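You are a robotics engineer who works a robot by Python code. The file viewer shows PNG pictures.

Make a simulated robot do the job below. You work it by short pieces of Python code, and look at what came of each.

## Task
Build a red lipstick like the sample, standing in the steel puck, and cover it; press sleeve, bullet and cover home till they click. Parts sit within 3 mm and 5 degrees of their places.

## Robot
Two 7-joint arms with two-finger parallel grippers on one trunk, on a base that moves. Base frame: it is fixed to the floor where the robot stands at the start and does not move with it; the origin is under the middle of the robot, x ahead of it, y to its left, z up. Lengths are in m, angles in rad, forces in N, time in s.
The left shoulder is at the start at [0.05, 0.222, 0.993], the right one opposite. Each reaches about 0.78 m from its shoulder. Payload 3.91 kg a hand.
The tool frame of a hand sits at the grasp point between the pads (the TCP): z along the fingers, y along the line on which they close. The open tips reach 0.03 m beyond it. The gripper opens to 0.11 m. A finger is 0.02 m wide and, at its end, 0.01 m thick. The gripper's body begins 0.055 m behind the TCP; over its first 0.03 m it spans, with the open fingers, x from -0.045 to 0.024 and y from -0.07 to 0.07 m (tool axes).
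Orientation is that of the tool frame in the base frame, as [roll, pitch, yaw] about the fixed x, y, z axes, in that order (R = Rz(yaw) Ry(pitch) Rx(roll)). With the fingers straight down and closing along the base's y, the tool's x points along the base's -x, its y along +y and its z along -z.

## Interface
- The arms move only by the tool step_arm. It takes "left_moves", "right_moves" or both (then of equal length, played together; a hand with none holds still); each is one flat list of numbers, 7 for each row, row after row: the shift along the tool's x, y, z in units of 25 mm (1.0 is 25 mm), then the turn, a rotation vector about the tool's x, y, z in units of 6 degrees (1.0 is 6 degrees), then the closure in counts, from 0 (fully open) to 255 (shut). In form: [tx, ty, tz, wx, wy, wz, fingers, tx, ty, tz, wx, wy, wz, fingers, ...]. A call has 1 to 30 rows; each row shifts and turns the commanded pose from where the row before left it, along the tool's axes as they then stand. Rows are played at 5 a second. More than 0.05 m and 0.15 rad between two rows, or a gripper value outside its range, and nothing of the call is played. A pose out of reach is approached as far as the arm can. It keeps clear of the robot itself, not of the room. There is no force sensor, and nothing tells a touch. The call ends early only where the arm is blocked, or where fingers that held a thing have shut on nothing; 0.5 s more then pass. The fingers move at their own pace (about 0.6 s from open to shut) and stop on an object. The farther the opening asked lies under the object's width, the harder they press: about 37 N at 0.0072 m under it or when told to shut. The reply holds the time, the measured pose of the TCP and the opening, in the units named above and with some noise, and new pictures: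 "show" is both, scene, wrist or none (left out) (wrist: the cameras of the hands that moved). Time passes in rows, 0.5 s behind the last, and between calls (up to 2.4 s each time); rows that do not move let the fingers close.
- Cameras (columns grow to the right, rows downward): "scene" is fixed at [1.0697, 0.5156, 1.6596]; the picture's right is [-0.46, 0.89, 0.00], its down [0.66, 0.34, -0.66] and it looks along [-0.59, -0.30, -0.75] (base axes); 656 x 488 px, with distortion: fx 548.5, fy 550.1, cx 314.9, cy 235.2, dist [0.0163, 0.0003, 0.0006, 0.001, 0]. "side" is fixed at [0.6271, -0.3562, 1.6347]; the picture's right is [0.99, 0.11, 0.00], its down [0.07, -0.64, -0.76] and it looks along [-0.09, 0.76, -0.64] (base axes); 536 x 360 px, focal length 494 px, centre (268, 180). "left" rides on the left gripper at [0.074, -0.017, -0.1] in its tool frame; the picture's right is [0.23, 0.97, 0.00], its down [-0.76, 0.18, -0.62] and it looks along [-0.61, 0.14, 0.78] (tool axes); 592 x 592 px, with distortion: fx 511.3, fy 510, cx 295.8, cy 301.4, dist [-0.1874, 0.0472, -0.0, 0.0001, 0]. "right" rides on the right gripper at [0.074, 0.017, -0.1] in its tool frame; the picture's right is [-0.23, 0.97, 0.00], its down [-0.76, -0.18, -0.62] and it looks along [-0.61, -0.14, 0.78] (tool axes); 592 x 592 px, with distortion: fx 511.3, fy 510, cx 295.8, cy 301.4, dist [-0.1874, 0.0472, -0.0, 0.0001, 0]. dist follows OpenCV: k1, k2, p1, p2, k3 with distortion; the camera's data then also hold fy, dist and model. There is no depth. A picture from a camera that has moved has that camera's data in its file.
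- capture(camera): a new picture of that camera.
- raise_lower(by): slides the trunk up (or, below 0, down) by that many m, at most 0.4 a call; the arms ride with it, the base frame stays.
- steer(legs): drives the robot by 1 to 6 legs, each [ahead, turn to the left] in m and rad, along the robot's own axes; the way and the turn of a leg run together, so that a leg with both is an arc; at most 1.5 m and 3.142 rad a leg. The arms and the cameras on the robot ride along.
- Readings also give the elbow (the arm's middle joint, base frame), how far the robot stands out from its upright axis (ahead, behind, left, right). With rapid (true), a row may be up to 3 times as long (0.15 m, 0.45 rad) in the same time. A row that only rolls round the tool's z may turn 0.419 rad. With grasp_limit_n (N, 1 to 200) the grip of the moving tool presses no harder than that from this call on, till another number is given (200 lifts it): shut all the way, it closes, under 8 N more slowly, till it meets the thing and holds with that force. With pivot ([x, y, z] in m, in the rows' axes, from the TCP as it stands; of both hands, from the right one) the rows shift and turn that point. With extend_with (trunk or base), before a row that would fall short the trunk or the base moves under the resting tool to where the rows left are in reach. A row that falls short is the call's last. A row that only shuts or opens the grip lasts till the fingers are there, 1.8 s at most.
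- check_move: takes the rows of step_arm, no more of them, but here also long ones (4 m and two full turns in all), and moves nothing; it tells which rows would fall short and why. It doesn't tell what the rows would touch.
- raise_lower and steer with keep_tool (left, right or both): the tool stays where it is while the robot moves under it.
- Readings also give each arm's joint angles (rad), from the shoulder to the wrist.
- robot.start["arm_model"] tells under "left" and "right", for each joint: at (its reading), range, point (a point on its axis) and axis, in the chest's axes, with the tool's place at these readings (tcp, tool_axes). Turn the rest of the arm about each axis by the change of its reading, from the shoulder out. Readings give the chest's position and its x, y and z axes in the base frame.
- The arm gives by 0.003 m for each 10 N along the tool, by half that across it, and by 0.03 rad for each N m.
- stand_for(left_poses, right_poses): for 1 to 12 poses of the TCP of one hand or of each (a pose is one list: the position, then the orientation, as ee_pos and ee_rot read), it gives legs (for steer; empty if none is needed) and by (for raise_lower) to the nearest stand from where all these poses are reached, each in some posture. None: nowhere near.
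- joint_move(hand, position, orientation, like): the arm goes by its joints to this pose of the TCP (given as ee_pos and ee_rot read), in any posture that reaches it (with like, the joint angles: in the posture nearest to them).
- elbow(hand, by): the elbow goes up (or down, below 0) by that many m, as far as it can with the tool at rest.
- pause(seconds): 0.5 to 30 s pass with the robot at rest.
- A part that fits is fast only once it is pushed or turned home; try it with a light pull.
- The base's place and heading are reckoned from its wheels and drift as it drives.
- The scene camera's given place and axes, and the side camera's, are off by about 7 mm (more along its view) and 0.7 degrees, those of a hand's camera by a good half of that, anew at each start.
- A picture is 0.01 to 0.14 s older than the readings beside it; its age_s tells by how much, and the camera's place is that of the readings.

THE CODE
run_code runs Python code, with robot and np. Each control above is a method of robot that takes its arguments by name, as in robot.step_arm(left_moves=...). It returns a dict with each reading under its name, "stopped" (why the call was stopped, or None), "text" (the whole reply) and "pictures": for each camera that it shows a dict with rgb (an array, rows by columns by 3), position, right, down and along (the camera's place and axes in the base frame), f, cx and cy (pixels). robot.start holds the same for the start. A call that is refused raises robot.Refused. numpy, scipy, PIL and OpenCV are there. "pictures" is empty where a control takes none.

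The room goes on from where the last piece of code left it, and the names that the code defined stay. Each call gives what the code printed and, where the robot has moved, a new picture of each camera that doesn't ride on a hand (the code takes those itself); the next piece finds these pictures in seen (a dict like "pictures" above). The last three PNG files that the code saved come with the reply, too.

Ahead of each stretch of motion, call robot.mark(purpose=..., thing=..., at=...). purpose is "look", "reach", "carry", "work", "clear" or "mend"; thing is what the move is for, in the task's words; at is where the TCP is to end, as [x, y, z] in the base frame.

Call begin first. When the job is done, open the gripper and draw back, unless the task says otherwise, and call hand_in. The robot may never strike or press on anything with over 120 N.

Request:
begin()

```text
The code runs in /workdir/runs/start0.
time: 0.0
left_ee_pos: [0.2809, 0.2889, 1.1743]
left_ee_rot: [-3.14, -0.001, -3.141]
left_width: 0.11
left_joint angles: [0.047, 2.436, 0.635, 1.566, -0.576, 2.011, -2.623]
left_elbow: [0.0546, 0.407, 1.2258]
right_ee_pos: [0.4, -0.0508, 1.1949]
right_ee_rot: [3.14, 0.001, 3.141]
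right_width: 0.11
right_joint angles: [2.627, 0.023, -2.112, 0.812, -0.499, 2.011, -2.407]
right_elbow: [0.2086, -0.213, 1.2451]
trunk travel left (down, up): [-0.235, 0.248]
robot x, y, heading: [-0.0012, 0.0019, 0.002]
stands out: [0.448, 0.293, 0.48, 0.293]
chest position: [0.0004, -0.0004, 0.9924]
chest axes: [[1.0, 0.0, 0.0], [0.0, 1.0, 0.0], [0.0, 0.0, 1.0]]
at 0 s; pictures: scene, side
```

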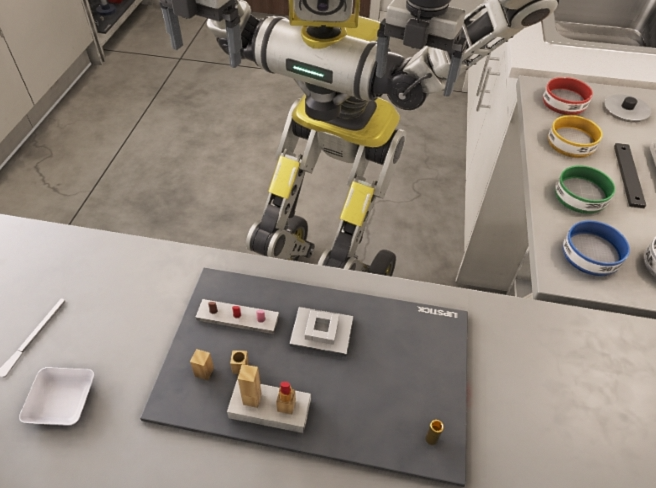

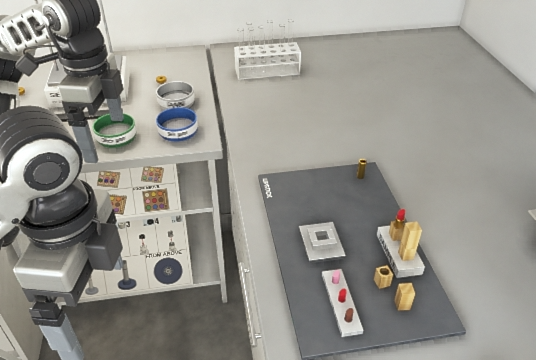

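```python
import cv2, numpy as np
from PIL import Image
print(robot.start.keys())
print(robot.start['text'])
print(robot.start['arm_model'])
P=robot.start['pictures']
for k,v in P.items():
    print(k,{a:(b if a!='rgb' else b.shape) for a,b in v.items()})
def crop(rgb,x0,y0,x1,y1,s,name):
    im=cv2.resize(rgb[y0:y1,x0:x1],None,fx=s,fy=s,interpolation=cv2.INTER_CUBIC)
    Image.fromarray(im).save(name)
crop(P['scene']['rgb'],170,280,370,440,6,'a.png')
crop(P['side']['rgb'],280,150,450,345,6,'b.png')
```

```text
dict_keys(['stopped', 'text', 'time', 'left_ee_pos', 'left_ee_rot', 'left_width', 'left_joint angles', 'left_elbow', 'right_ee_pos', 'right_ee_rot', 'right_width', 'right_joint angles', 'right_elbow', 'trunk travel left (down, up)', 'robot x, y, heading', 'stands out', 'chest position', 'chest axes', 'pictures', 'arm_model'])
time: 0.0
left_ee_pos: [0.2809, 0.2889, 1.1743]
left_ee_rot: [-3.14, -0.001, -3.141]
left_width: 0.11
left_joint angles: [0.047, 2.436, 0.635, 1.566, -0.576, 2.011, -2.623]
left_elbow: [0.0546, 0.407, 1.2258]
right_ee_pos: [0.4, -0.0508, 1.1949]
right_ee_rot: [3.14, 0.001, 3.141]
right_width: 0.11
right_joint angles: [2.627, 0.023, -2.112, 0.812, -0.499, 2.011, -2.407]
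right_elbow: [0.2086, -0.213, 1.2451]
trunk travel left (down, up): [-0.235, 0.248]
robot x, y, heading: [-0.0012, 0.0019, 0.002]
stands out: [0.448, 0.293, 0.48, 0.293]
chest position: [0.0004, -0.0004, 0.9924]
chest axes: [[1.0, 0.0, 0.0], [0.0, 1.0, 0.0], [0.0, 0.0, 1.0]]
{'left': {'at': [0.04677, 2.43613, 0.63547, 1.56626, -0.57596, 2.00992, -2.62253], 'range': [[-1.15192, 2.96706], [-0.40143, 2.56563], [-2.56563, 2.56563], [0.03491, 2.51327], [-2.86234, 2.86234], [-2.00713, 2.00713], [-3.00197, 3.00197]], 'point': [[0.05, 0.1578, 0.0], [0.05, 0.2222, 0.0], [0.0468, 0.2801, 0.0679], [0.0551, 0.4062, 0.2348], [0.1268, 0.3778, 0.2891], [0.2807, 0.2899, 0.3724], [0.2807, 0.2898, 0.3174]], 'axis': [[0.0, -1.0, 0.0], [0.9989, 0.0, 0.0467], [0.0355, -0.6484, -0.7605], [0.6173, 0.6127, -0.4935], [-0.7858, 0.449, -0.4254], [0.4964, 0.8681, -0.0007], [0.0002, 0.0007, 1.0]], 'slides': [False, False, False, False, False, False, False], 'tcp': [0.2806, 0.2897, 0.1824], 'tool_axes': [[-1.0, 0.0004, 0.0002], [0.0004, 1.0, -0.0007], [-0.0002, -0.0007, -1.0]]}, 'right': {'at': [2.62637, 0.02339, -2.11237, 0.81228, -0.49847, 2.00992, -2.40733], 'range': [[-1.15192, 2.96706], [-0.40143, 2.56563], [-2.56563, 2.56563], [0.03491, 2.51327], [-2.86234, 2.86234], [-2.00713, 2.00713], [-3.00197, 3.00197]], 'point': [[0.05, -0.1578, 0.0], [0.05, -0.2222, 0.0], [0.094, -0.2243, 0.0777], [0.2058, -0.2121, 0.2542], [0.2685, -0.1684, 0.3094], [0.4, -0.0498, 0.393], [0.4001, -0.0497, 0.338]], 'axis': [[0.0, -1.0, 0.0], [0.8702, 0.0, -0.4927], [0.4925, -0.0234, 0.87], [-0.7397, 0.5154, 0.4327], [0.6716, 0.6057, 0.4267], [-0.6699, 0.7425, 0.0004], [0.001, 0.0014, -1.0]], 'slides': [False, False, False, False, False, False, False], 'tcp': [0.4002, -0.0495, 0.203], 'tool_axes': [[-1.0, 0.0002, -0.001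], [0.0002, 1.0, 0.0014], [0.001, 0.0014, -1.0]]}}
scene {'position': array([1.0697, 0.5156, 1.6596]), 'right': array([-0.4567,  0.8896,  0.    ]), 'down': array([ 0.6648,  0.3412, -0.6646]), 'along': array([-0.5912, -0.3035, -0.7472]), 'f': 548.5, 'cx': 314.9, 'cy': 235.2, 'fy': 550.1, 'dist': array([0.0163, 0.0003, 0.0006, 0.001 , 0.    ]), 'model': 'radial', 'age_s': 0.037, 'rgb': (488, 656, 3)}
right {'position': array([ 0.327 , -0.0329,  1.2963]), 'right': array([0.2271, 0.9739, 0.0024]), 'down': array([ 0.7611, -0.179 ,  0.6234]), 'along': array([ 0.6076, -0.1397, -0.7818]), 'f': 511.3, 'cx': 295.8, 'cy': 301.4, 'fy': 510.0, 'dist': array([-1.874e-01,  4.720e-02, -0.000e+00,  1.000e-04,  0.000e+00]), 'model': 'radial', 'age_s': 0.035, 'rgb': (592, 592, 3)}
left {'position': array([0.2072, 0.2723, 1.2751]), 'right': array([-0.2281,  0.9736, -0.0013]), 'down': array([0.7616, 0.1792, 0.6229]), 'along': array([ 0.6066,  0.1411, -0.7824]), 'f': 511.3, 'cx': 295.8, 'cy': 301.4, 'fy': 510.0, 'dist': array([-1.874e-01,  4.720e-02, -0.000e+00,  1.000e-04,  0.000e+00]), 'model': 'radial', 'age_s': 0.034, 'rgb': (592, 592, 3)}
side {'position': array([ 0.6271, -0.3562,  1.6347]), 'right': array([0.9936, 0.1134, 0.    ]), 'down': array([ 0.0731, -0.6402, -0.7647]), 'along': array([-0.0867,  0.7598, -0.6443]), 'f': 494.5, 'cx': 268.0, 'cy': 180.0, 'age_s': 0.041, 'rgb': (360, 536, 3)}
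at 0 s; pictures: a.png, b.png
```

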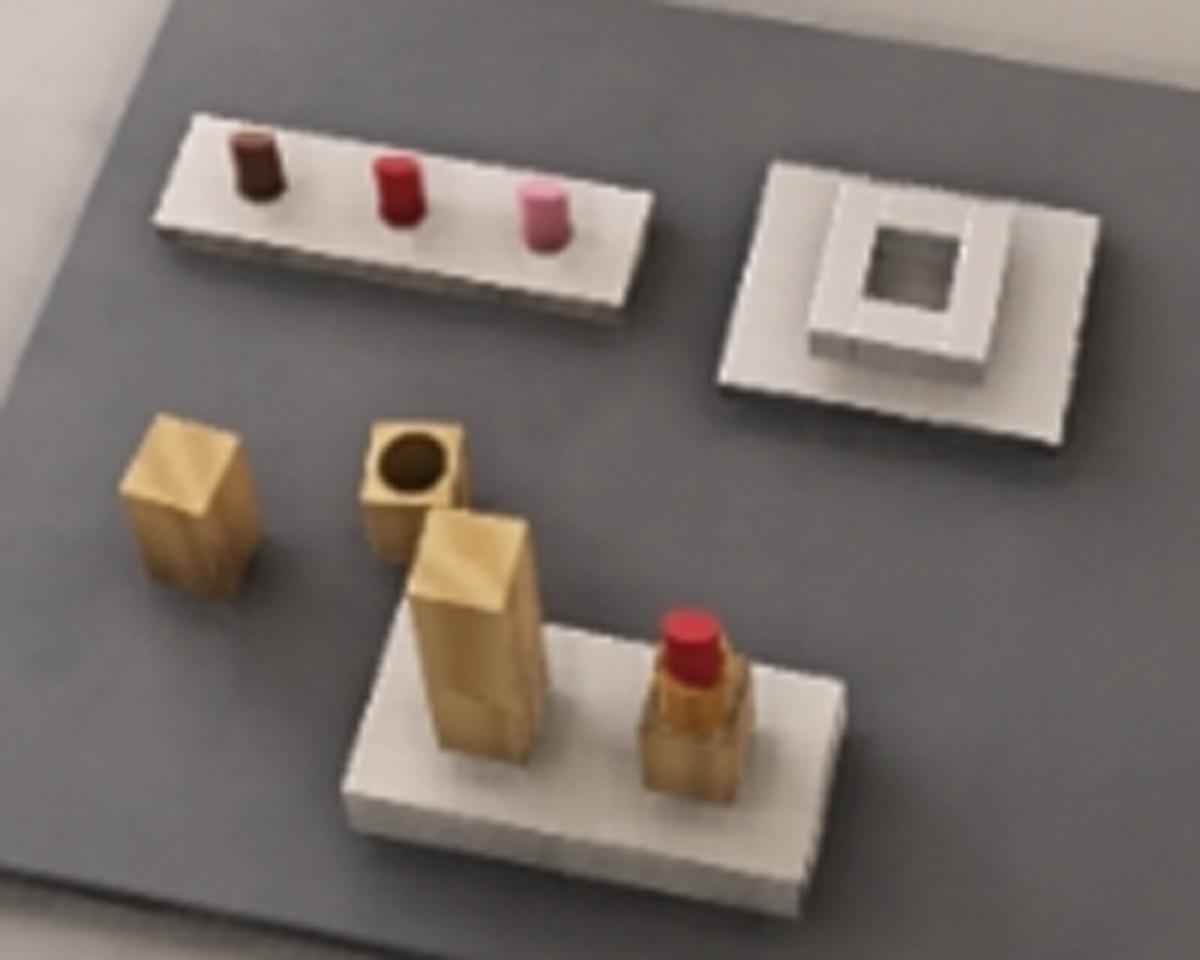

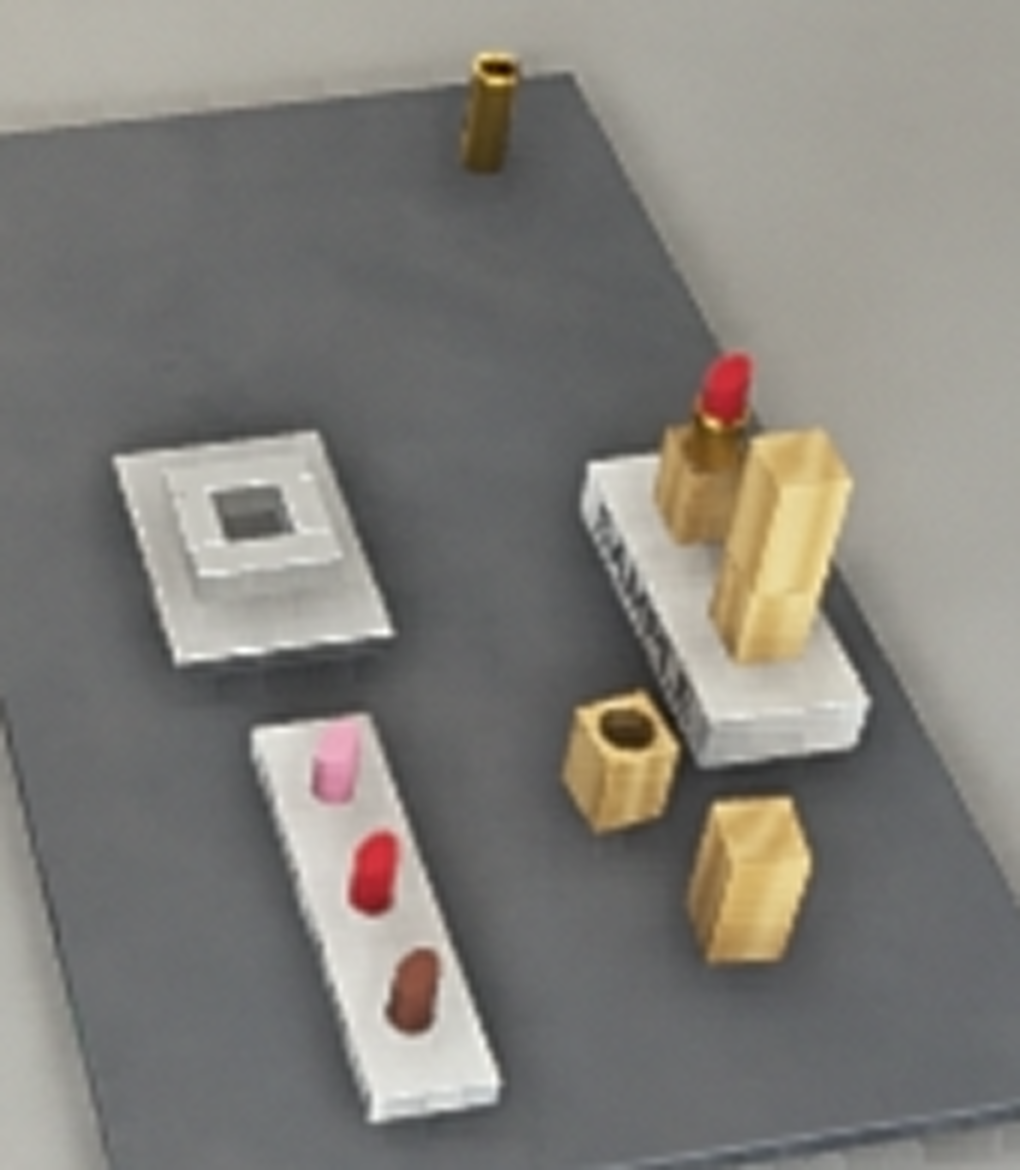

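```python
for h in ['left','right']:
    r=robot.capture(camera=h)
    p=r['pictures'][h]
    Image.fromarray(cv2.resize(p['rgb'],None,fx=2,fy=2,interpolation=cv2.INTER_CUBIC)).save(h+'.png')
    P[h]=p
print(r['text'])
def K(c): return np.array([[c['f'],0,c['cx']],[0,c.get('fy',c['f']),c['cy']],[0,0,1.]])
def D(c): return np.array(c.get('dist',np.zeros(5)),float)
def RC(c): return np.stack([c['right'],c['down'],c['along']],1)
def ray(c,uv):
    n=cv2.undistortPointsIter(np.array([[uv]],float),K(c),D(c),None,None,(3,100,1e-9))[0,0]
    d=RC(c)@np.array([n[0],n[1],1]); return np.array(c['position']),d/np.linalg.norm(d)
def proj(c,X):
    X=np.atleast_2d(X).astype(float)
    Y=(X-c['position'])@RC(c)
    return cv2.projectPoints(Y,np.zeros(3),np.zeros(3),K(c),D(c))[0][:,0]
def onz(c,uv,z):
    o,d=ray(c,uv); return o+d*(z-o[2])/d[2]
def tri(*obs):
    A=np.zeros((3,3));b=np.zeros(3);rs=[]
    for c,uv in obs:
        o,d=ray(c,uv);M=np.eye(3)-np.outer(d,d);A+=M;b+=M@o;rs.append((o,M))
    X=np.linalg.solve(A,b)
    return X,[np.linalg.norm(M@(X-o)) for o,M in rs]
np.set_printoptions(precision=4,suppress=True,linewidth=150)
sa=lambda u,v:(170+(u+.5)/6-.5,280+(v+.5)/6-.5)
sb=lambda u,v:(280+(u+.5)/6-.5,150+(v+.5)/6-.5)
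for n,a,b in [('base top',(412,463),(626,727)),('cover top',(183,465),(760,830)),('puck hole',(912,268),(250,512)),('puck c1',(720,383),(395,633)),('puck c2',(1060,443),(318,432)),('puck c3',(1100,215),(113,457)),('puck c4',(775,162),(177,664)),('red',(397,160),(385,835)),('sample cov',(470,560),(798,456)),('sample red',(691,620),(735,358))]:
    print(n,*tri((P['scene'],sa(*a)),(P['side'],sb(*b))))
print('sleeve',*tri((P['scene'],(437,425)),(P['side'],sb(496,68))))
```

```text
taken
base top [0.7664 0.2331 0.9444] [np.float64(0.001365434163092392), np.float64(0.0013654341630924731)]
cover top [0.798  0.1895 0.9572] [np.float64(0.002326547268307045), np.float64(0.002326547268306863)]
puck hole [0.6549 0.3148 0.9361] [np.float64(0.0006773473652311381), np.float64(0.0006773473652310392)]
puck c1 [0.7013 0.2821 0.922 ] [np.float64(0.0008893255739288007), np.float64(0.0008893255739287544)]
puck c2 [0.6767 0.3672 0.9233] [np.float64(0.0002872024250777391), np.float64(0.0002872024250777988)]
puck c3 [0.6092 0.348  0.9222] [np.float64(0.0009798896318244843), np.float64(0.0009798896318245697)]
puck c4 [0.6341 0.2624 0.9205] [np.float64(0.00025227446509507793), np.float64(0.00025227446509483274)]
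red [0.695  0.1834 0.9469] [np.float64(0.0013560130806672946), np.float64(0.0013560130806674884)]
sample cov [0.8093 0.2836 1.0125] [np.float64(0.0013248604000633318), np.float64(0.001324860400063374)]
sample red [0.7968 0.3309 1.0059] [np.float64(0.0010881071794939757), np.float64(0.0010881071794940128)]
sleeve [0.7371 0.5239 0.9627] [np.float64(0.0011535989639449328), np.float64(0.001153598963945052)]
at 0 s; pictures: left.png, right.png
```

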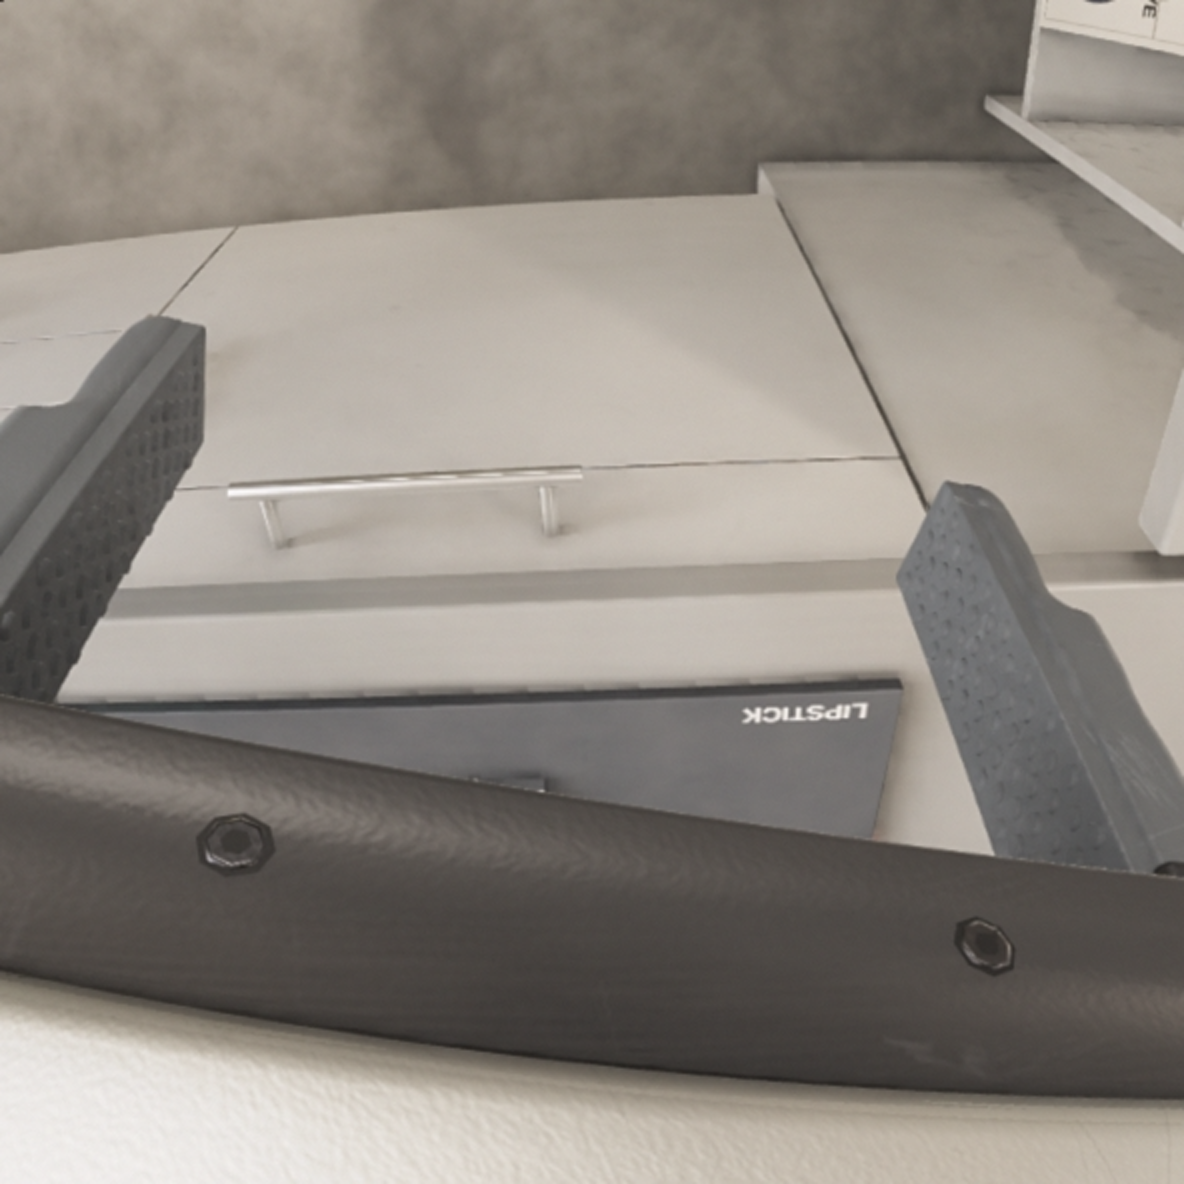

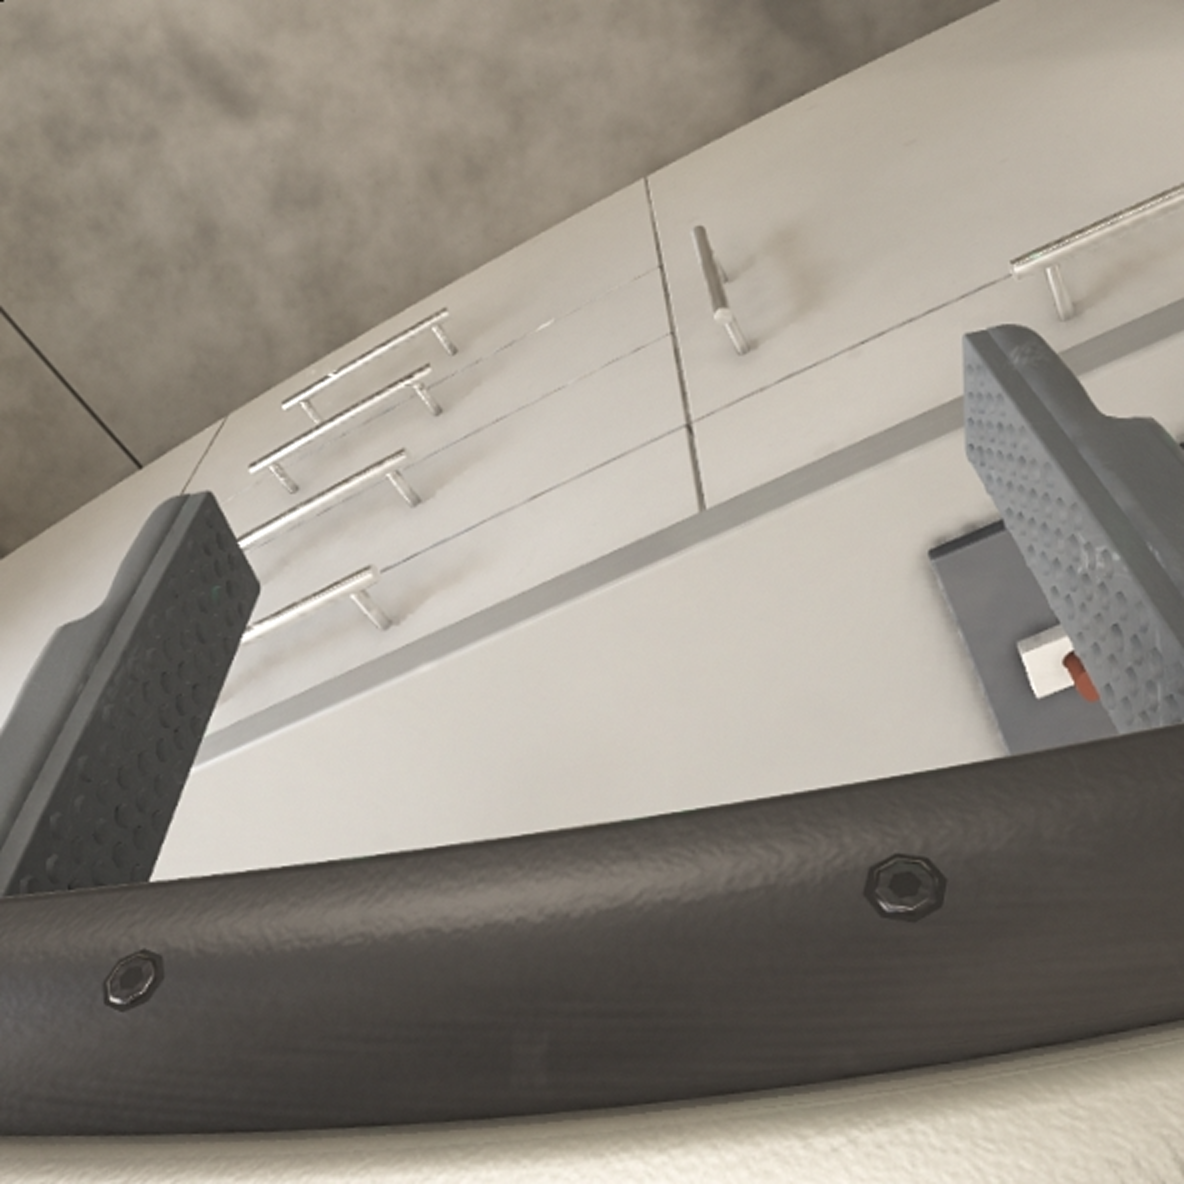

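```python
def avg(cam,n=6):
    ims=[];pos=[]
    for i in range(n):
        p=robot.capture(camera=cam)['pictures'][cam]; ims.append(p['rgb'].astype(np.float32)); pos.append(np.r_[p['position'],p['right'],p['down'],p['along']])
    q=dict(p); q['rgbf']=np.mean(ims,0); q['rgb']=np.clip(q['rgbf']+.5,0,255).astype(np.uint8)
    m=np.mean(pos,0); q['position']=m[:3]; 
    U,_,Vt=np.linalg.svd(m[3:].reshape(3,3)); M=U@Vt
    q['right'],q['down'],q['along']=M; q['sd']=np.std(pos,0)
    return q
S0=avg('scene');D0=avg('side');L0=avg('left',4)
print(L0['sd'])
for n,a,b in [('mat near-left',(468,310),(258.5,174)),('mat far-left',(465,483),(375,162)),('mat far-right',(141,418),(466,331))]:
    print(n,*tri((S0,a),(D0,b)))
for uv in [(0,214),(250,255),(450,287),(650,316)]: print('edge',onz(S0,uv,0.90))
for uv in [(211,46),(230,200),(252,355)]: print('edge',onz(D0,uv,0.90))
print('trolley',tri((S0,(534,291)),(D0,(222,151))))
print(onz(S0,(517,77),0.9))
crop(S0['rgb'],400,400,470,460,14,'a.png')
crop(D0['rgb'],370,195,440,285,12,'b.png')
crop(D0['rgb'],310,255,425,345,10,'c.png')
```

```text
[0. 0. 0. 0. 0. 0. 0. 0. 0. 0. 0. 0.]
mat near-left [0.5084 0.508  0.9155] [np.float64(0.002561019214742738), np.float64(0.002561019214742732)]
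mat far-left [0.7733 0.5804 0.9194] [np.float64(0.0005356431491748584), np.float64(0.000535643149175061)]
mat far-right [0.8981 0.1484 0.911 ] [np.float64(0.004333203252129681), np.float64(0.0043332032521295385)]
edge [ 0.6953 -0.3535  0.9   ]
edge [0.5641 0.125  0.9   ]
edge [0.4683 0.4661 0.9   ]
edge [0.3756 0.7722 0.9   ]
edge [0.2556 1.1905 0.9   ]
edge [0.4529 0.4328 0.9   ]
edge [0.5524 0.069  0.9   ]
trolley (array([0.4083, 0.5964, 0.9042]), [np.float64(0.0053057592539815695), np.float64(0.00530575925398152)])
[-0.2253  0.4133  0.9   ]
at 0 s; pictures: a.png, b.png, c.png
```

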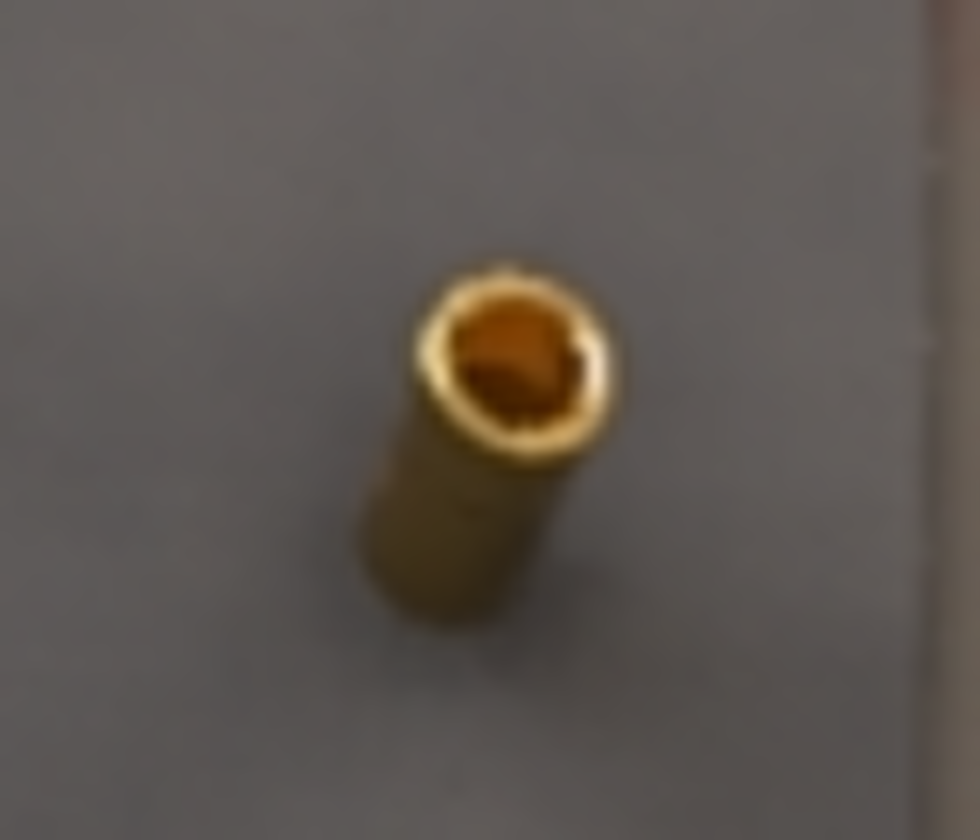

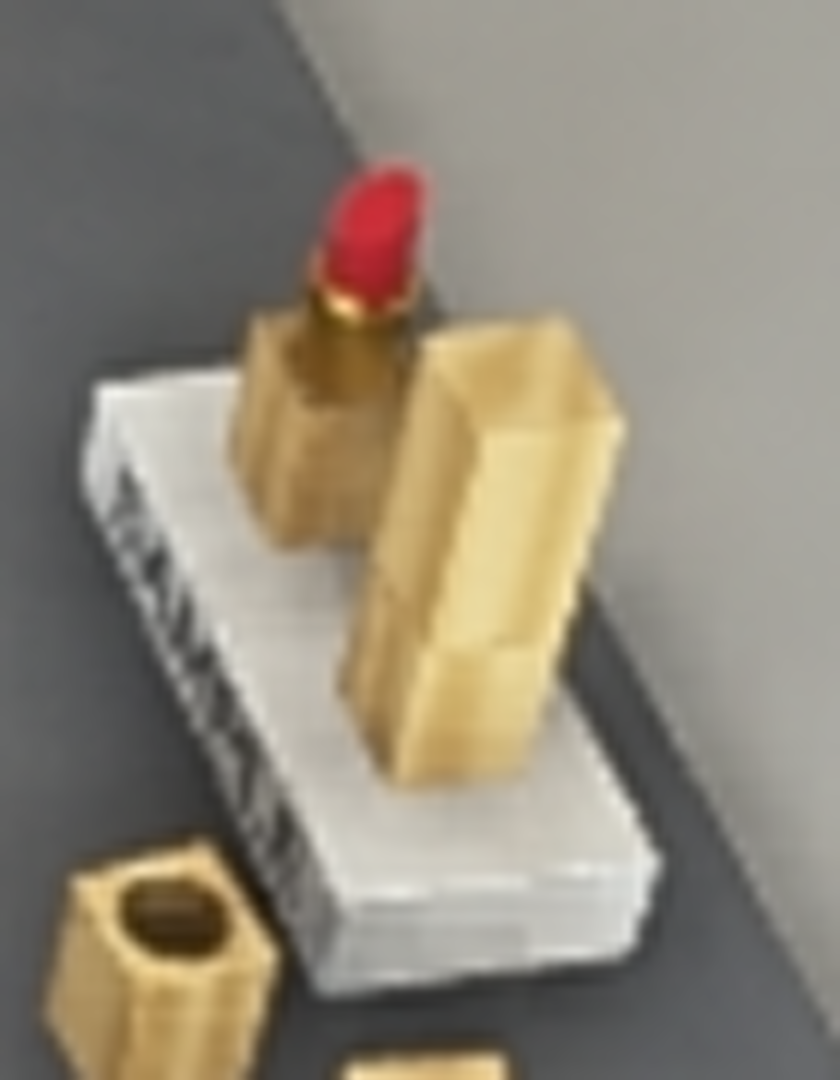

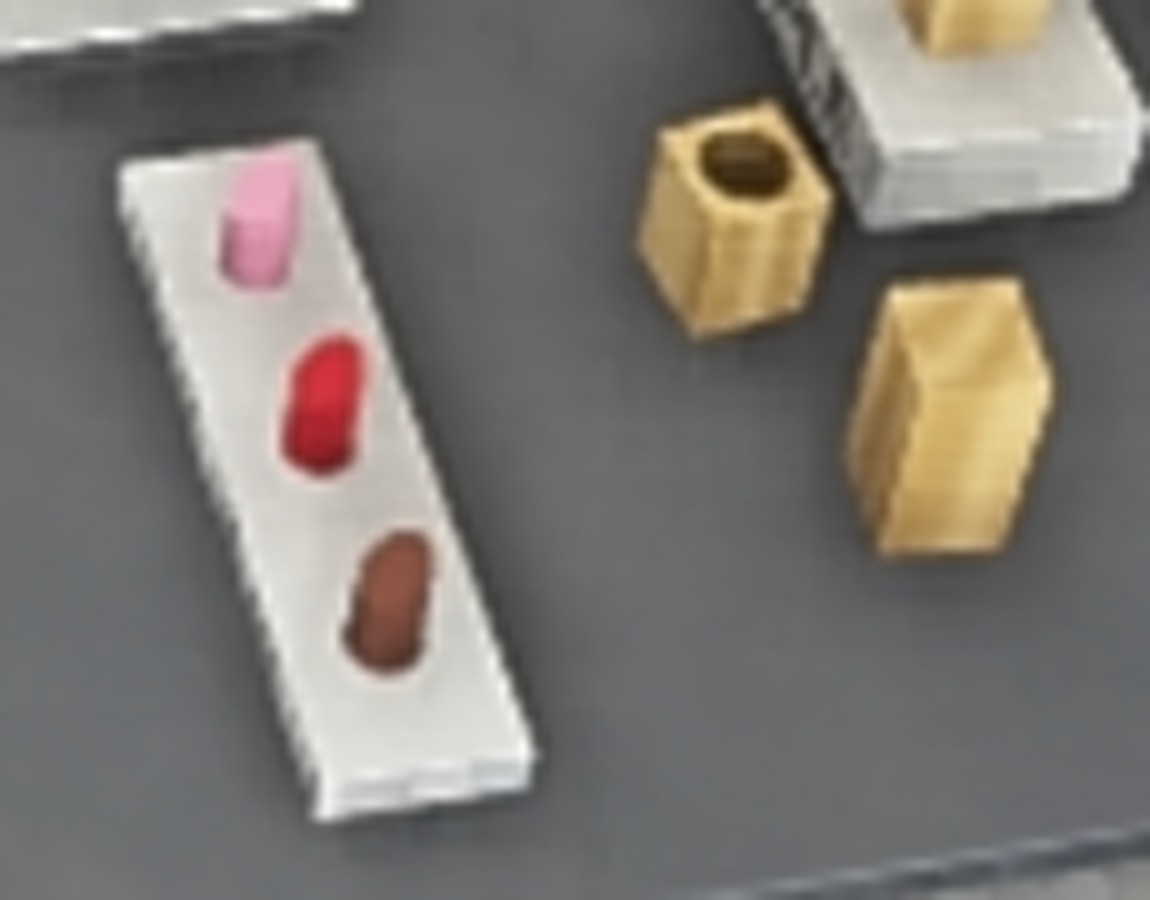

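```python
from scipy.spatial.transform import Rotation as Rot
from scipy.optimize import least_squares
th=np.radians(15.7); U=np.array([np.cos(th),np.sin(th),0]); V=np.array([-np.sin(th),np.cos(th),0]); Z=np.array([0,0,1.])
def Rdown(yaw_deg): return Rot.from_euler('xyz',[np.pi,0,np.pi+np.radians(yaw_deg)]).as_matrix()
def eul(R): return Rot.from_matrix(R).as_euler('xyz')
sc=lambda u,v:(310+(u+.5)/10-.5,255+(v+.5)/10-.5)
for n,z,A,B in [('base',.944,[(372,423),(462,423),(456,505),(361,502)],[(660,130),(772,100),(832,195),(715,225)]),('cover',.957,[(163,414),(238,435),(201,513),(122,488)],[(888,285),(1015,280),(1052,380),(920,388)])]:
    for c,pts,f in [(S0,A,sa),(D0,B,sc)]:
        Q=np.array([onz(c,f(*p),z) for p in pts]); e=np.roll(Q,-1,0)-Q
        print(n,Q.mean(0),np.linalg.norm(e,axis=1),np.degrees(np.arctan2(e[:,1],e[:,0]))%90)
pts={'base':([.766,.233,.95],27),'cover':([.798,.19,.96],8),'puck':([.655,.315,.97],16),'red':([.693,.183,.96],16),'sleeve':([.737,.524,.97],16),'puckup':([.655,.315,1.09],16)}
for k,(p,y) in pts.items(): print(k,np.dot(p,U),np.dot(p,V))
poses=[list(p)+list(eul(Rdown(y))) for p,y in pts.values()]
print(robot.stand_for(left_poses=poses)['text'])
print(robot.stand_for(left_poses=[poses[2],poses[4],poses[5]],right_poses=[poses[i] for i in (0,1,2,3,5)])['text'])
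```

```text
base [0.7648 0.2336 0.944 ] [0.0221 0.0222 0.023  0.0214] [27.1277 28.2116 25.1353 25.8942]
base [0.7678 0.2326 0.944 ] [0.0224 0.0227 0.0229 0.0223] [24.5138 23.5199 23.5009 22.4245]
cover [0.7953 0.1894 0.957 ] [0.0197 0.0215 0.0207 0.0209] [10.319  10.7621  8.6972  7.986 ]
cover [0.8003 0.1885 0.957 ] [0.0219 0.0209 0.0225 0.0215] [ 9.2891 10.8496 10.6775  9.2658]
base 0.800471781675059 0.01702723529985804
cover 0.8196420983837442 -0.03302772406770821
puck 0.7158022343917406 0.12600460801015015
red 0.7166652618871328 -0.011353519465227864
sleeve 0.8512984508076674 0.3050179464432634
puckup 0.7158022343917406 0.12600460801015015
legs: [[0.3, 0.0], [0.0, -0.262]]
by: 0.1
legs: [[0.0, 0.785], [0.3182, 0.0], [0.0, -0.524]]
by: 0.2
at 0 s; pictures: scene, side
```

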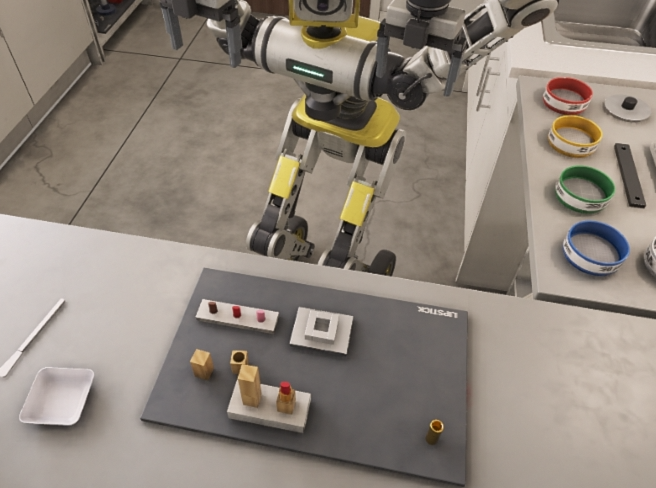

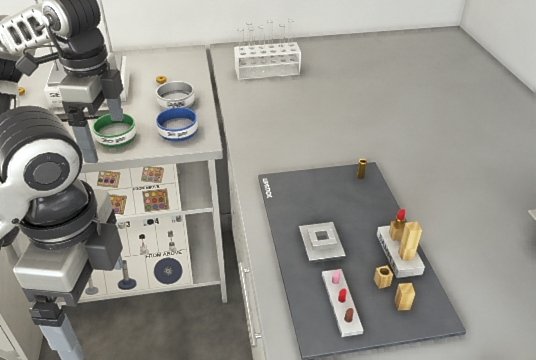

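```python
def ony(c,uv,y):
    o,d=ray(c,uv); return o+d*(y-o[1])/d[1]
for n,uv,y in [('rknee',(265,238),-.12),('lknee',(338,262),.12),('rwheel',(297,235),-.15),('lwheel',(383,265),.15),('hip',(345,140),0)]: print(n,ony(S0,uv,y))
AM=robot.start['arm_model']
def fk(h,q):
    m=AM[h]; R=np.eye(3); t=np.zeros(3); pts=[]
    for i in range(7):
        p=np.array(m['point'][i]); a=np.array(m['axis'][i]); a=a/np.linalg.norm(a)
        pts.append(R@p+t)
        Ri=Rot.from_rotvec(a*(q[i]-m['at'][i])).as_matrix()
        t=t+R@(p-Ri@p); R=R@Ri
    return R@np.array(m['tcp'])+t, R@np.array(m['tool_axes']).T, np.array(pts)
def ik(h,p,R,q0):
    lo,hi=np.array(AM[h]['range']).T
    def f(q):
        a,b,_=fk(h,q); return np.r_[(a-p)*100,Rot.from_matrix(b@R.T).as_rotvec()*30,(q-q0)*.1]
    s=least_squares(f,np.clip(q0,lo+1e-3,hi-1e-3),bounds=(lo,hi)); return s.x,np.linalg.norm(s.fun[:3])*10
for dx,dz in [(.27,.2),(.27,.12)]:
    print(dx,dz)
    q=np.array(robot.start['left_joint angles']); cur=fk('left',q)[0]; cy=0
    for k in ['base','puck','sleeve','puckup','red','cover']:
        p=np.array(pts[k][0])-[dx,0,.9924+dz]
        for s in np.linspace(0,1,12)[1:]:
            q,e=ik('left',cur+(p-cur)*s,Rdown(cy+(pts[k][1]-cy)*s),q)
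        cur=p;cy=pts[k][1]
        print(k,q,round(e,2),fk('left',q)[2][3]+[dx,0,.9924+dz])
crop(S0['rgb'],130,0,580,300,2.6,'a.png')
crop(D0['rgb'],0,0,240,360,3,'b.png')
```

```text
rknee [ 0.1625 -0.12    0.4131]
lknee [0.1529 0.12   0.4232]
rwheel [-0.0839 -0.15    0.1651]
lwheel [-0.211   0.15    0.0203]
hip [-0.1319  0.      0.6207]
0.27 0.2
base [-1.1421  2.5656  0.7094  1.5349 -1.1222  1.0123 -2.0007] 0.0 [0.5598 0.3734 1.2853]
puck [-0.8014  2.1332  0.4851  2.0038 -1.3576  1.0661 -2.137 ] 0.0 [0.452  0.4691 1.2956]
sleeve [-1.0717  2.1039  0.5778  1.1316 -1.0835  1.204  -2.9857] 0.0 [0.4691 0.473  1.2546]
puckup [-0.5318  2.1103  0.5882  1.9638 -1.1469  1.3893 -2.2166] 0.0 [0.4167 0.4719 1.324 ]
red [-1.0306  2.5656  0.7078  1.8809 -1.2367  0.9535 -1.8639] 0.0 [0.548  0.3735 1.3114]
cover [-1.1519  2.5656  0.8189  1.534  -1.1631  1.0493 -2.2752] 29.79 [0.5609 0.3721 1.2847]
0.27 0.12
base [-0.9544  2.5656  0.6992  1.5466 -0.9972  1.1482 -2.055 ] 0.0 [0.5382 0.3736 1.2483]
puck [-0.5795  2.1277  0.5051  1.9964 -1.1979  1.2595 -2.2025] 0.0 [0.4253 0.4698 1.2413]
sleeve [-0.8699  2.123   0.5395  1.1232 -1.0754  1.379  -2.9905] 0.0 [0.4571 0.4703 1.2056]
puckup [-0.383   2.1952  0.6102  1.8429 -0.9811  1.5452 -2.2907] 0.0 [0.4037 0.457  1.2763]
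red [-0.8154  2.5656  0.7065  1.8832 -1.0329  1.0779 -1.9707] 0.0 [0.5173 0.3735 1.2773]
cover [-1.1519  2.5656  1.0385  1.4287 -1.1761  1.3251 -2.288 ] 10.65 [0.5608 0.3699 1.2085]
at 0 s; pictures: a.png, b.png
```

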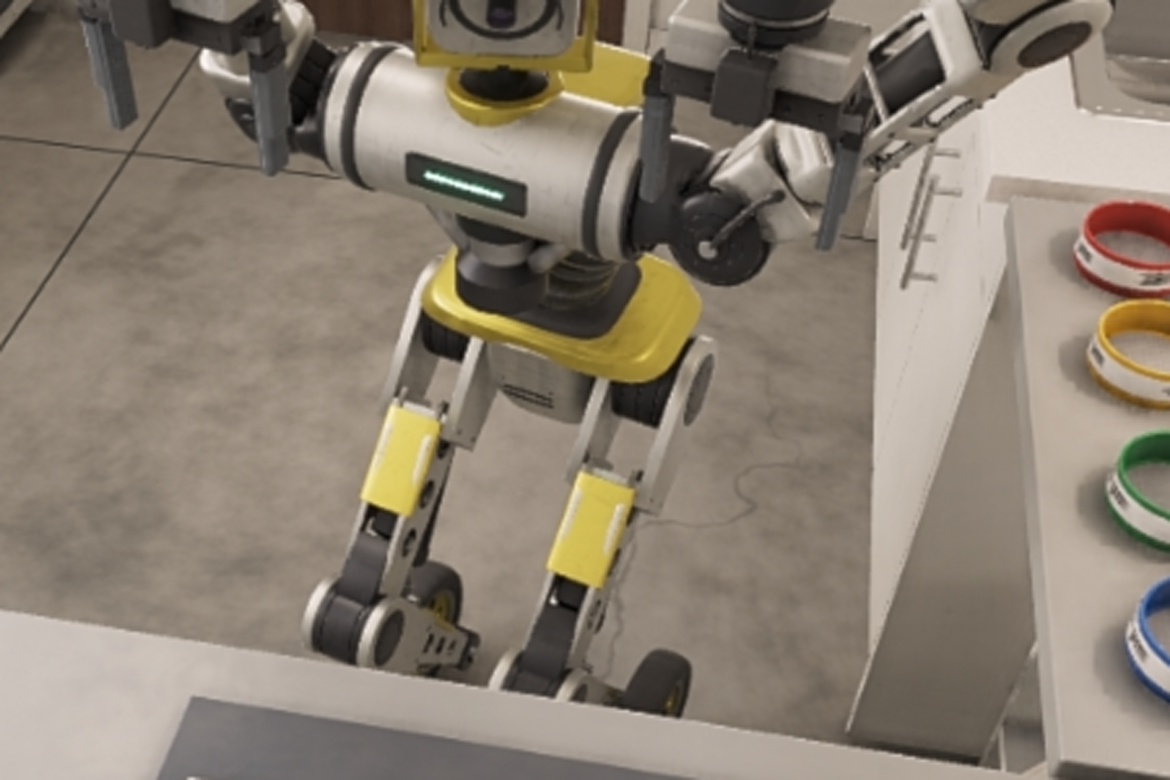

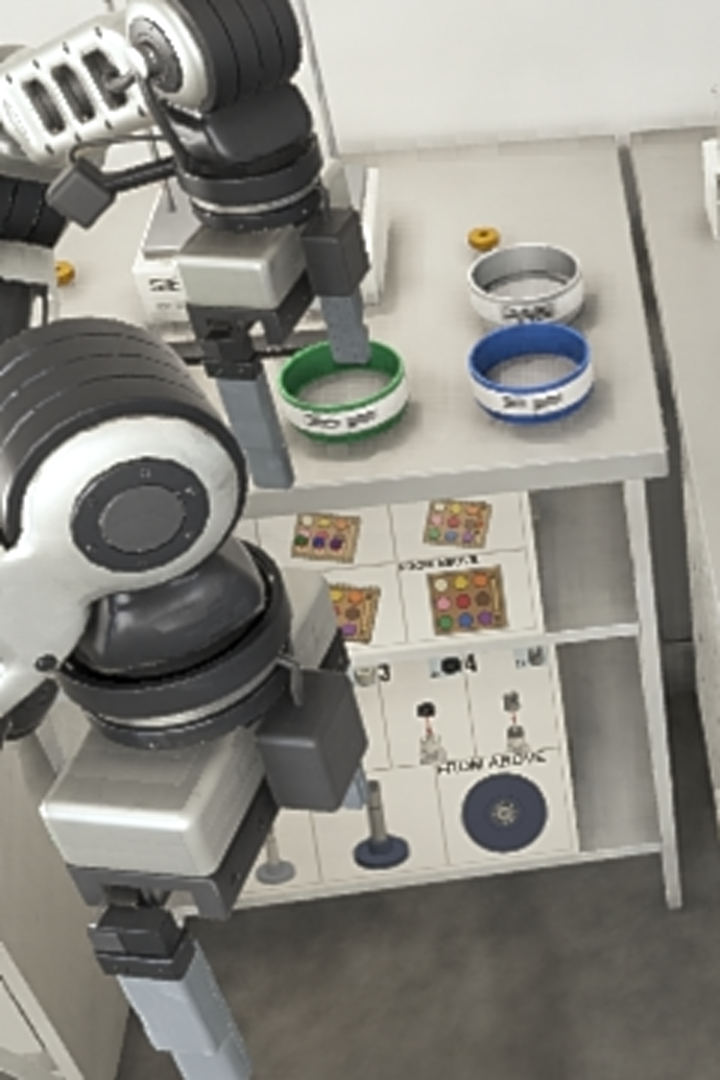

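```python
def ikm(h,p,R,q0):
    lo,hi=np.array(AM[h]['range']).T
    def f(q):
        a,b,_=fk(h,q); m=np.minimum(q-lo,hi-q)
        return np.r_[(a-p)*300,Rot.from_matrix(b@R.T).as_rotvec()*100,(q-q0)*.1,np.maximum(0,.35-m)*1.]
    s=least_squares(f,np.clip(q0,lo+1e-3,hi-1e-3),bounds=(lo,hi)); return s.x,np.linalg.norm(s.fun[:3])*3.3,np.minimum(s.x-lo,hi-s.x).min()
pts['sleeve']=([.737,.524,.97],40)
for bx,by,hd,dz in [(.19,0,-.35,.06),(.19,0,-.35,.11),(.2,0,-.45,.08)]:
    Rb=Rot.from_euler('z',hd).as_matrix(); o=np.array([bx,by,.9924+dz])
    print(bx,by,hd,dz,'right tcp',o+Rb@[.4,-.05,.203],proj(D0,[o+Rb@np.array(x) for x in ([.445,-.035,.26],[.424,.02,.26],[.448,-.03,.393],[.41,.015,.173])]).round().tolist())
    q=np.array(robot.start['left_joint angles']); cur=fk('left',q)[0]; cy=0
    for k in ['base','puck','sleeve','puckup','red','cover']:
        p=Rb.T@(np.array(pts[k][0])-o); yy=pts[k][1]-np.degrees(hd)
        for s in np.linspace(0,1,7)[1:]:
            q,e,m=ikm('left',cur+(p-cur)*s,Rdown(cy+(yy-cy)*s),q)
        cur=p;cy=yy
        print(k,q.round(2),round(e,2),round(m,2),Rb@fk('left',q)[2][3]+o)
```

```text
0.19 0 -0.35 0.06 right tcp [ 0.5486 -0.1841  1.2554] [[251.0, 376.0], [261.0, 305.0], [255.0, 240.0], [245.0, 362.0]]
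base [-0.66  2.22  0.48  1.46 -1.03  1.37 -2.13] 0.0 0.35 [0.514  0.3652 1.1887]
puck [ 0.29  1.84 -0.14  1.87 -1.27  1.65 -2.26] 0.0 0.36 [0.4088 0.463  1.1313]
sleeve [-0.42  1.88  0.28  0.86 -1.26  1.64 -2.69] 0.0 0.31 [0.4632 0.4365 1.1331]
puckup [ 0.14  2.23  0.01  1.64 -0.9   1.68 -2.45] 0.0 0.33 [0.3874 0.4142 1.2366]
red [-0.47  2.22  0.42  1.81 -1.04  1.32 -2.05] 0.0 0.35 [0.4867 0.3757 1.2106]
cover [-0.88  2.31  0.73  1.27 -1.05  1.45 -2.43] 0.01 0.25 [0.5468 0.33   1.1759]
0.19 0 -0.35 0.11 right tcp [ 0.5486 -0.1841  1.3054] [[249.0, 335.0], [260.0, 263.0], [253.0, 164.0], [243.0, 330.0]]
base [-0.74  2.22  0.42  1.5  -1.05  1.23 -2.12] 0.0 0.35 [0.5233 0.3623 1.2277]
puck [ 0.21  1.94 -0.29  1.92 -1.25  1.39 -2.28] 0.0 0.59 [0.4069 0.4554 1.2056]
sleeve [-0.42  1.86  0.14  0.93 -1.19  1.5  -2.67] 0.0 0.33 [0.4608 0.441  1.1732]
puckup [ 0.18  2.07 -0.01  1.76 -1.05  1.66 -2.35] 0.0 0.35 [0.3969 0.4397 1.2454]
red [-0.55  2.22  0.37  1.86 -1.09  1.18 -2.03] 0.0 0.35 [0.4991 0.3718 1.2506]
cover [-0.92  2.33  0.61  1.32 -1.02  1.29 -2.44] 0.01 0.23 [0.5527 0.3254 1.2195]
0.2 0 -0.45 0.08 right tcp [ 0.5384 -0.219   1.2754] [[224.0, 419.0], [247.0, 335.0], [219.0, 274.0], [232.0, 392.0]]
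base [-0.39  2.13  0.15  1.62 -1.05  1.28 -2.1 ] 0.0 0.44 [0.5224 0.3698 1.2127]
puck [ 0.45  2.2  -0.61  1.99 -1.07  1.3  -2.39] 0.0 0.36 [0.3976 0.426  1.2291]
sleeve [ 0.31  1.86 -0.49  1.01 -1.25  1.58 -2.67] 0.0 0.33 [0.4608 0.4406 1.1501]
puckup [ 0.46  2.23 -0.3   1.78 -0.95  1.67 -2.43] 0.0 0.34 [0.3895 0.4209 1.2394]
red [-0.19  2.21  0.06  1.96 -1.03  1.21 -2.05] 0.0 0.36 [0.4937 0.3701 1.2431]
cover [-0.63  2.22  0.39  1.46 -1.01  1.32 -2.41] 0.0 0.35 [0.5553 0.3339 1.2109]
at 0 s; pictures: none, as the robot has not moved
```

```python
robot.mark(purpose='reach',thing='lipstick base',at=[0.586,0.146,1.264])
r=robot.steer(legs=[[0.17,0.0],[0.04,-0.43]]); print(r['stopped'])
r=robot.raise_lower(by=0.09); print(r['text'])
L1=avg('left',4)
def show(p,name,s=2): Image.fromarray(cv2.resize(p['rgb'],None,fx=s,fy=s,interpolation=cv2.INTER_CUBIC)).save(name)
show(L1,'left.png'); print(L1['position'],L1['sd'])
R1=r
```

```text
None
time: 4.8
left_ee_pos: [0.5826, 0.1432, 1.2639]
left_ee_rot: [-3.139, 0.001, 2.725]
left_width: 0.11
left_joint angles: [0.047, 2.433, 0.635, 1.571, -0.578, 2.007, -2.621]
left_elbow: [0.4243, 0.3379, 1.3155]
right_ee_pos: [0.554, -0.2155, 1.2856]
right_ee_rot: [3.14, 0.0, 2.722]
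right_width: 0.11
right_joint angles: [2.628, 0.024, -2.115, 0.815, -0.496, 2.009, -2.409]
right_elbow: [0.3126, -0.2831, 1.3373]
trunk travel left (down, up): [-0.325, 0.158]
robot x, y, heading: [0.2062, -0.0056, -0.415]
stands out: [0.448, 0.293, 0.481, 0.293]
chest position: [0.2083, -0.0082, 1.0837]
chest axes: [[0.914, -0.4056, 0.0], [0.4056, 0.914, -0.0001], [0.0001, 0.0001, 1.0]]
[0.5086 0.1584 1.3641] [0. 0. 0. 0. 0. 0. 0. 0. 0. 0. 0. 0.]
at 5 s; pictures: scene, side, left.png
```

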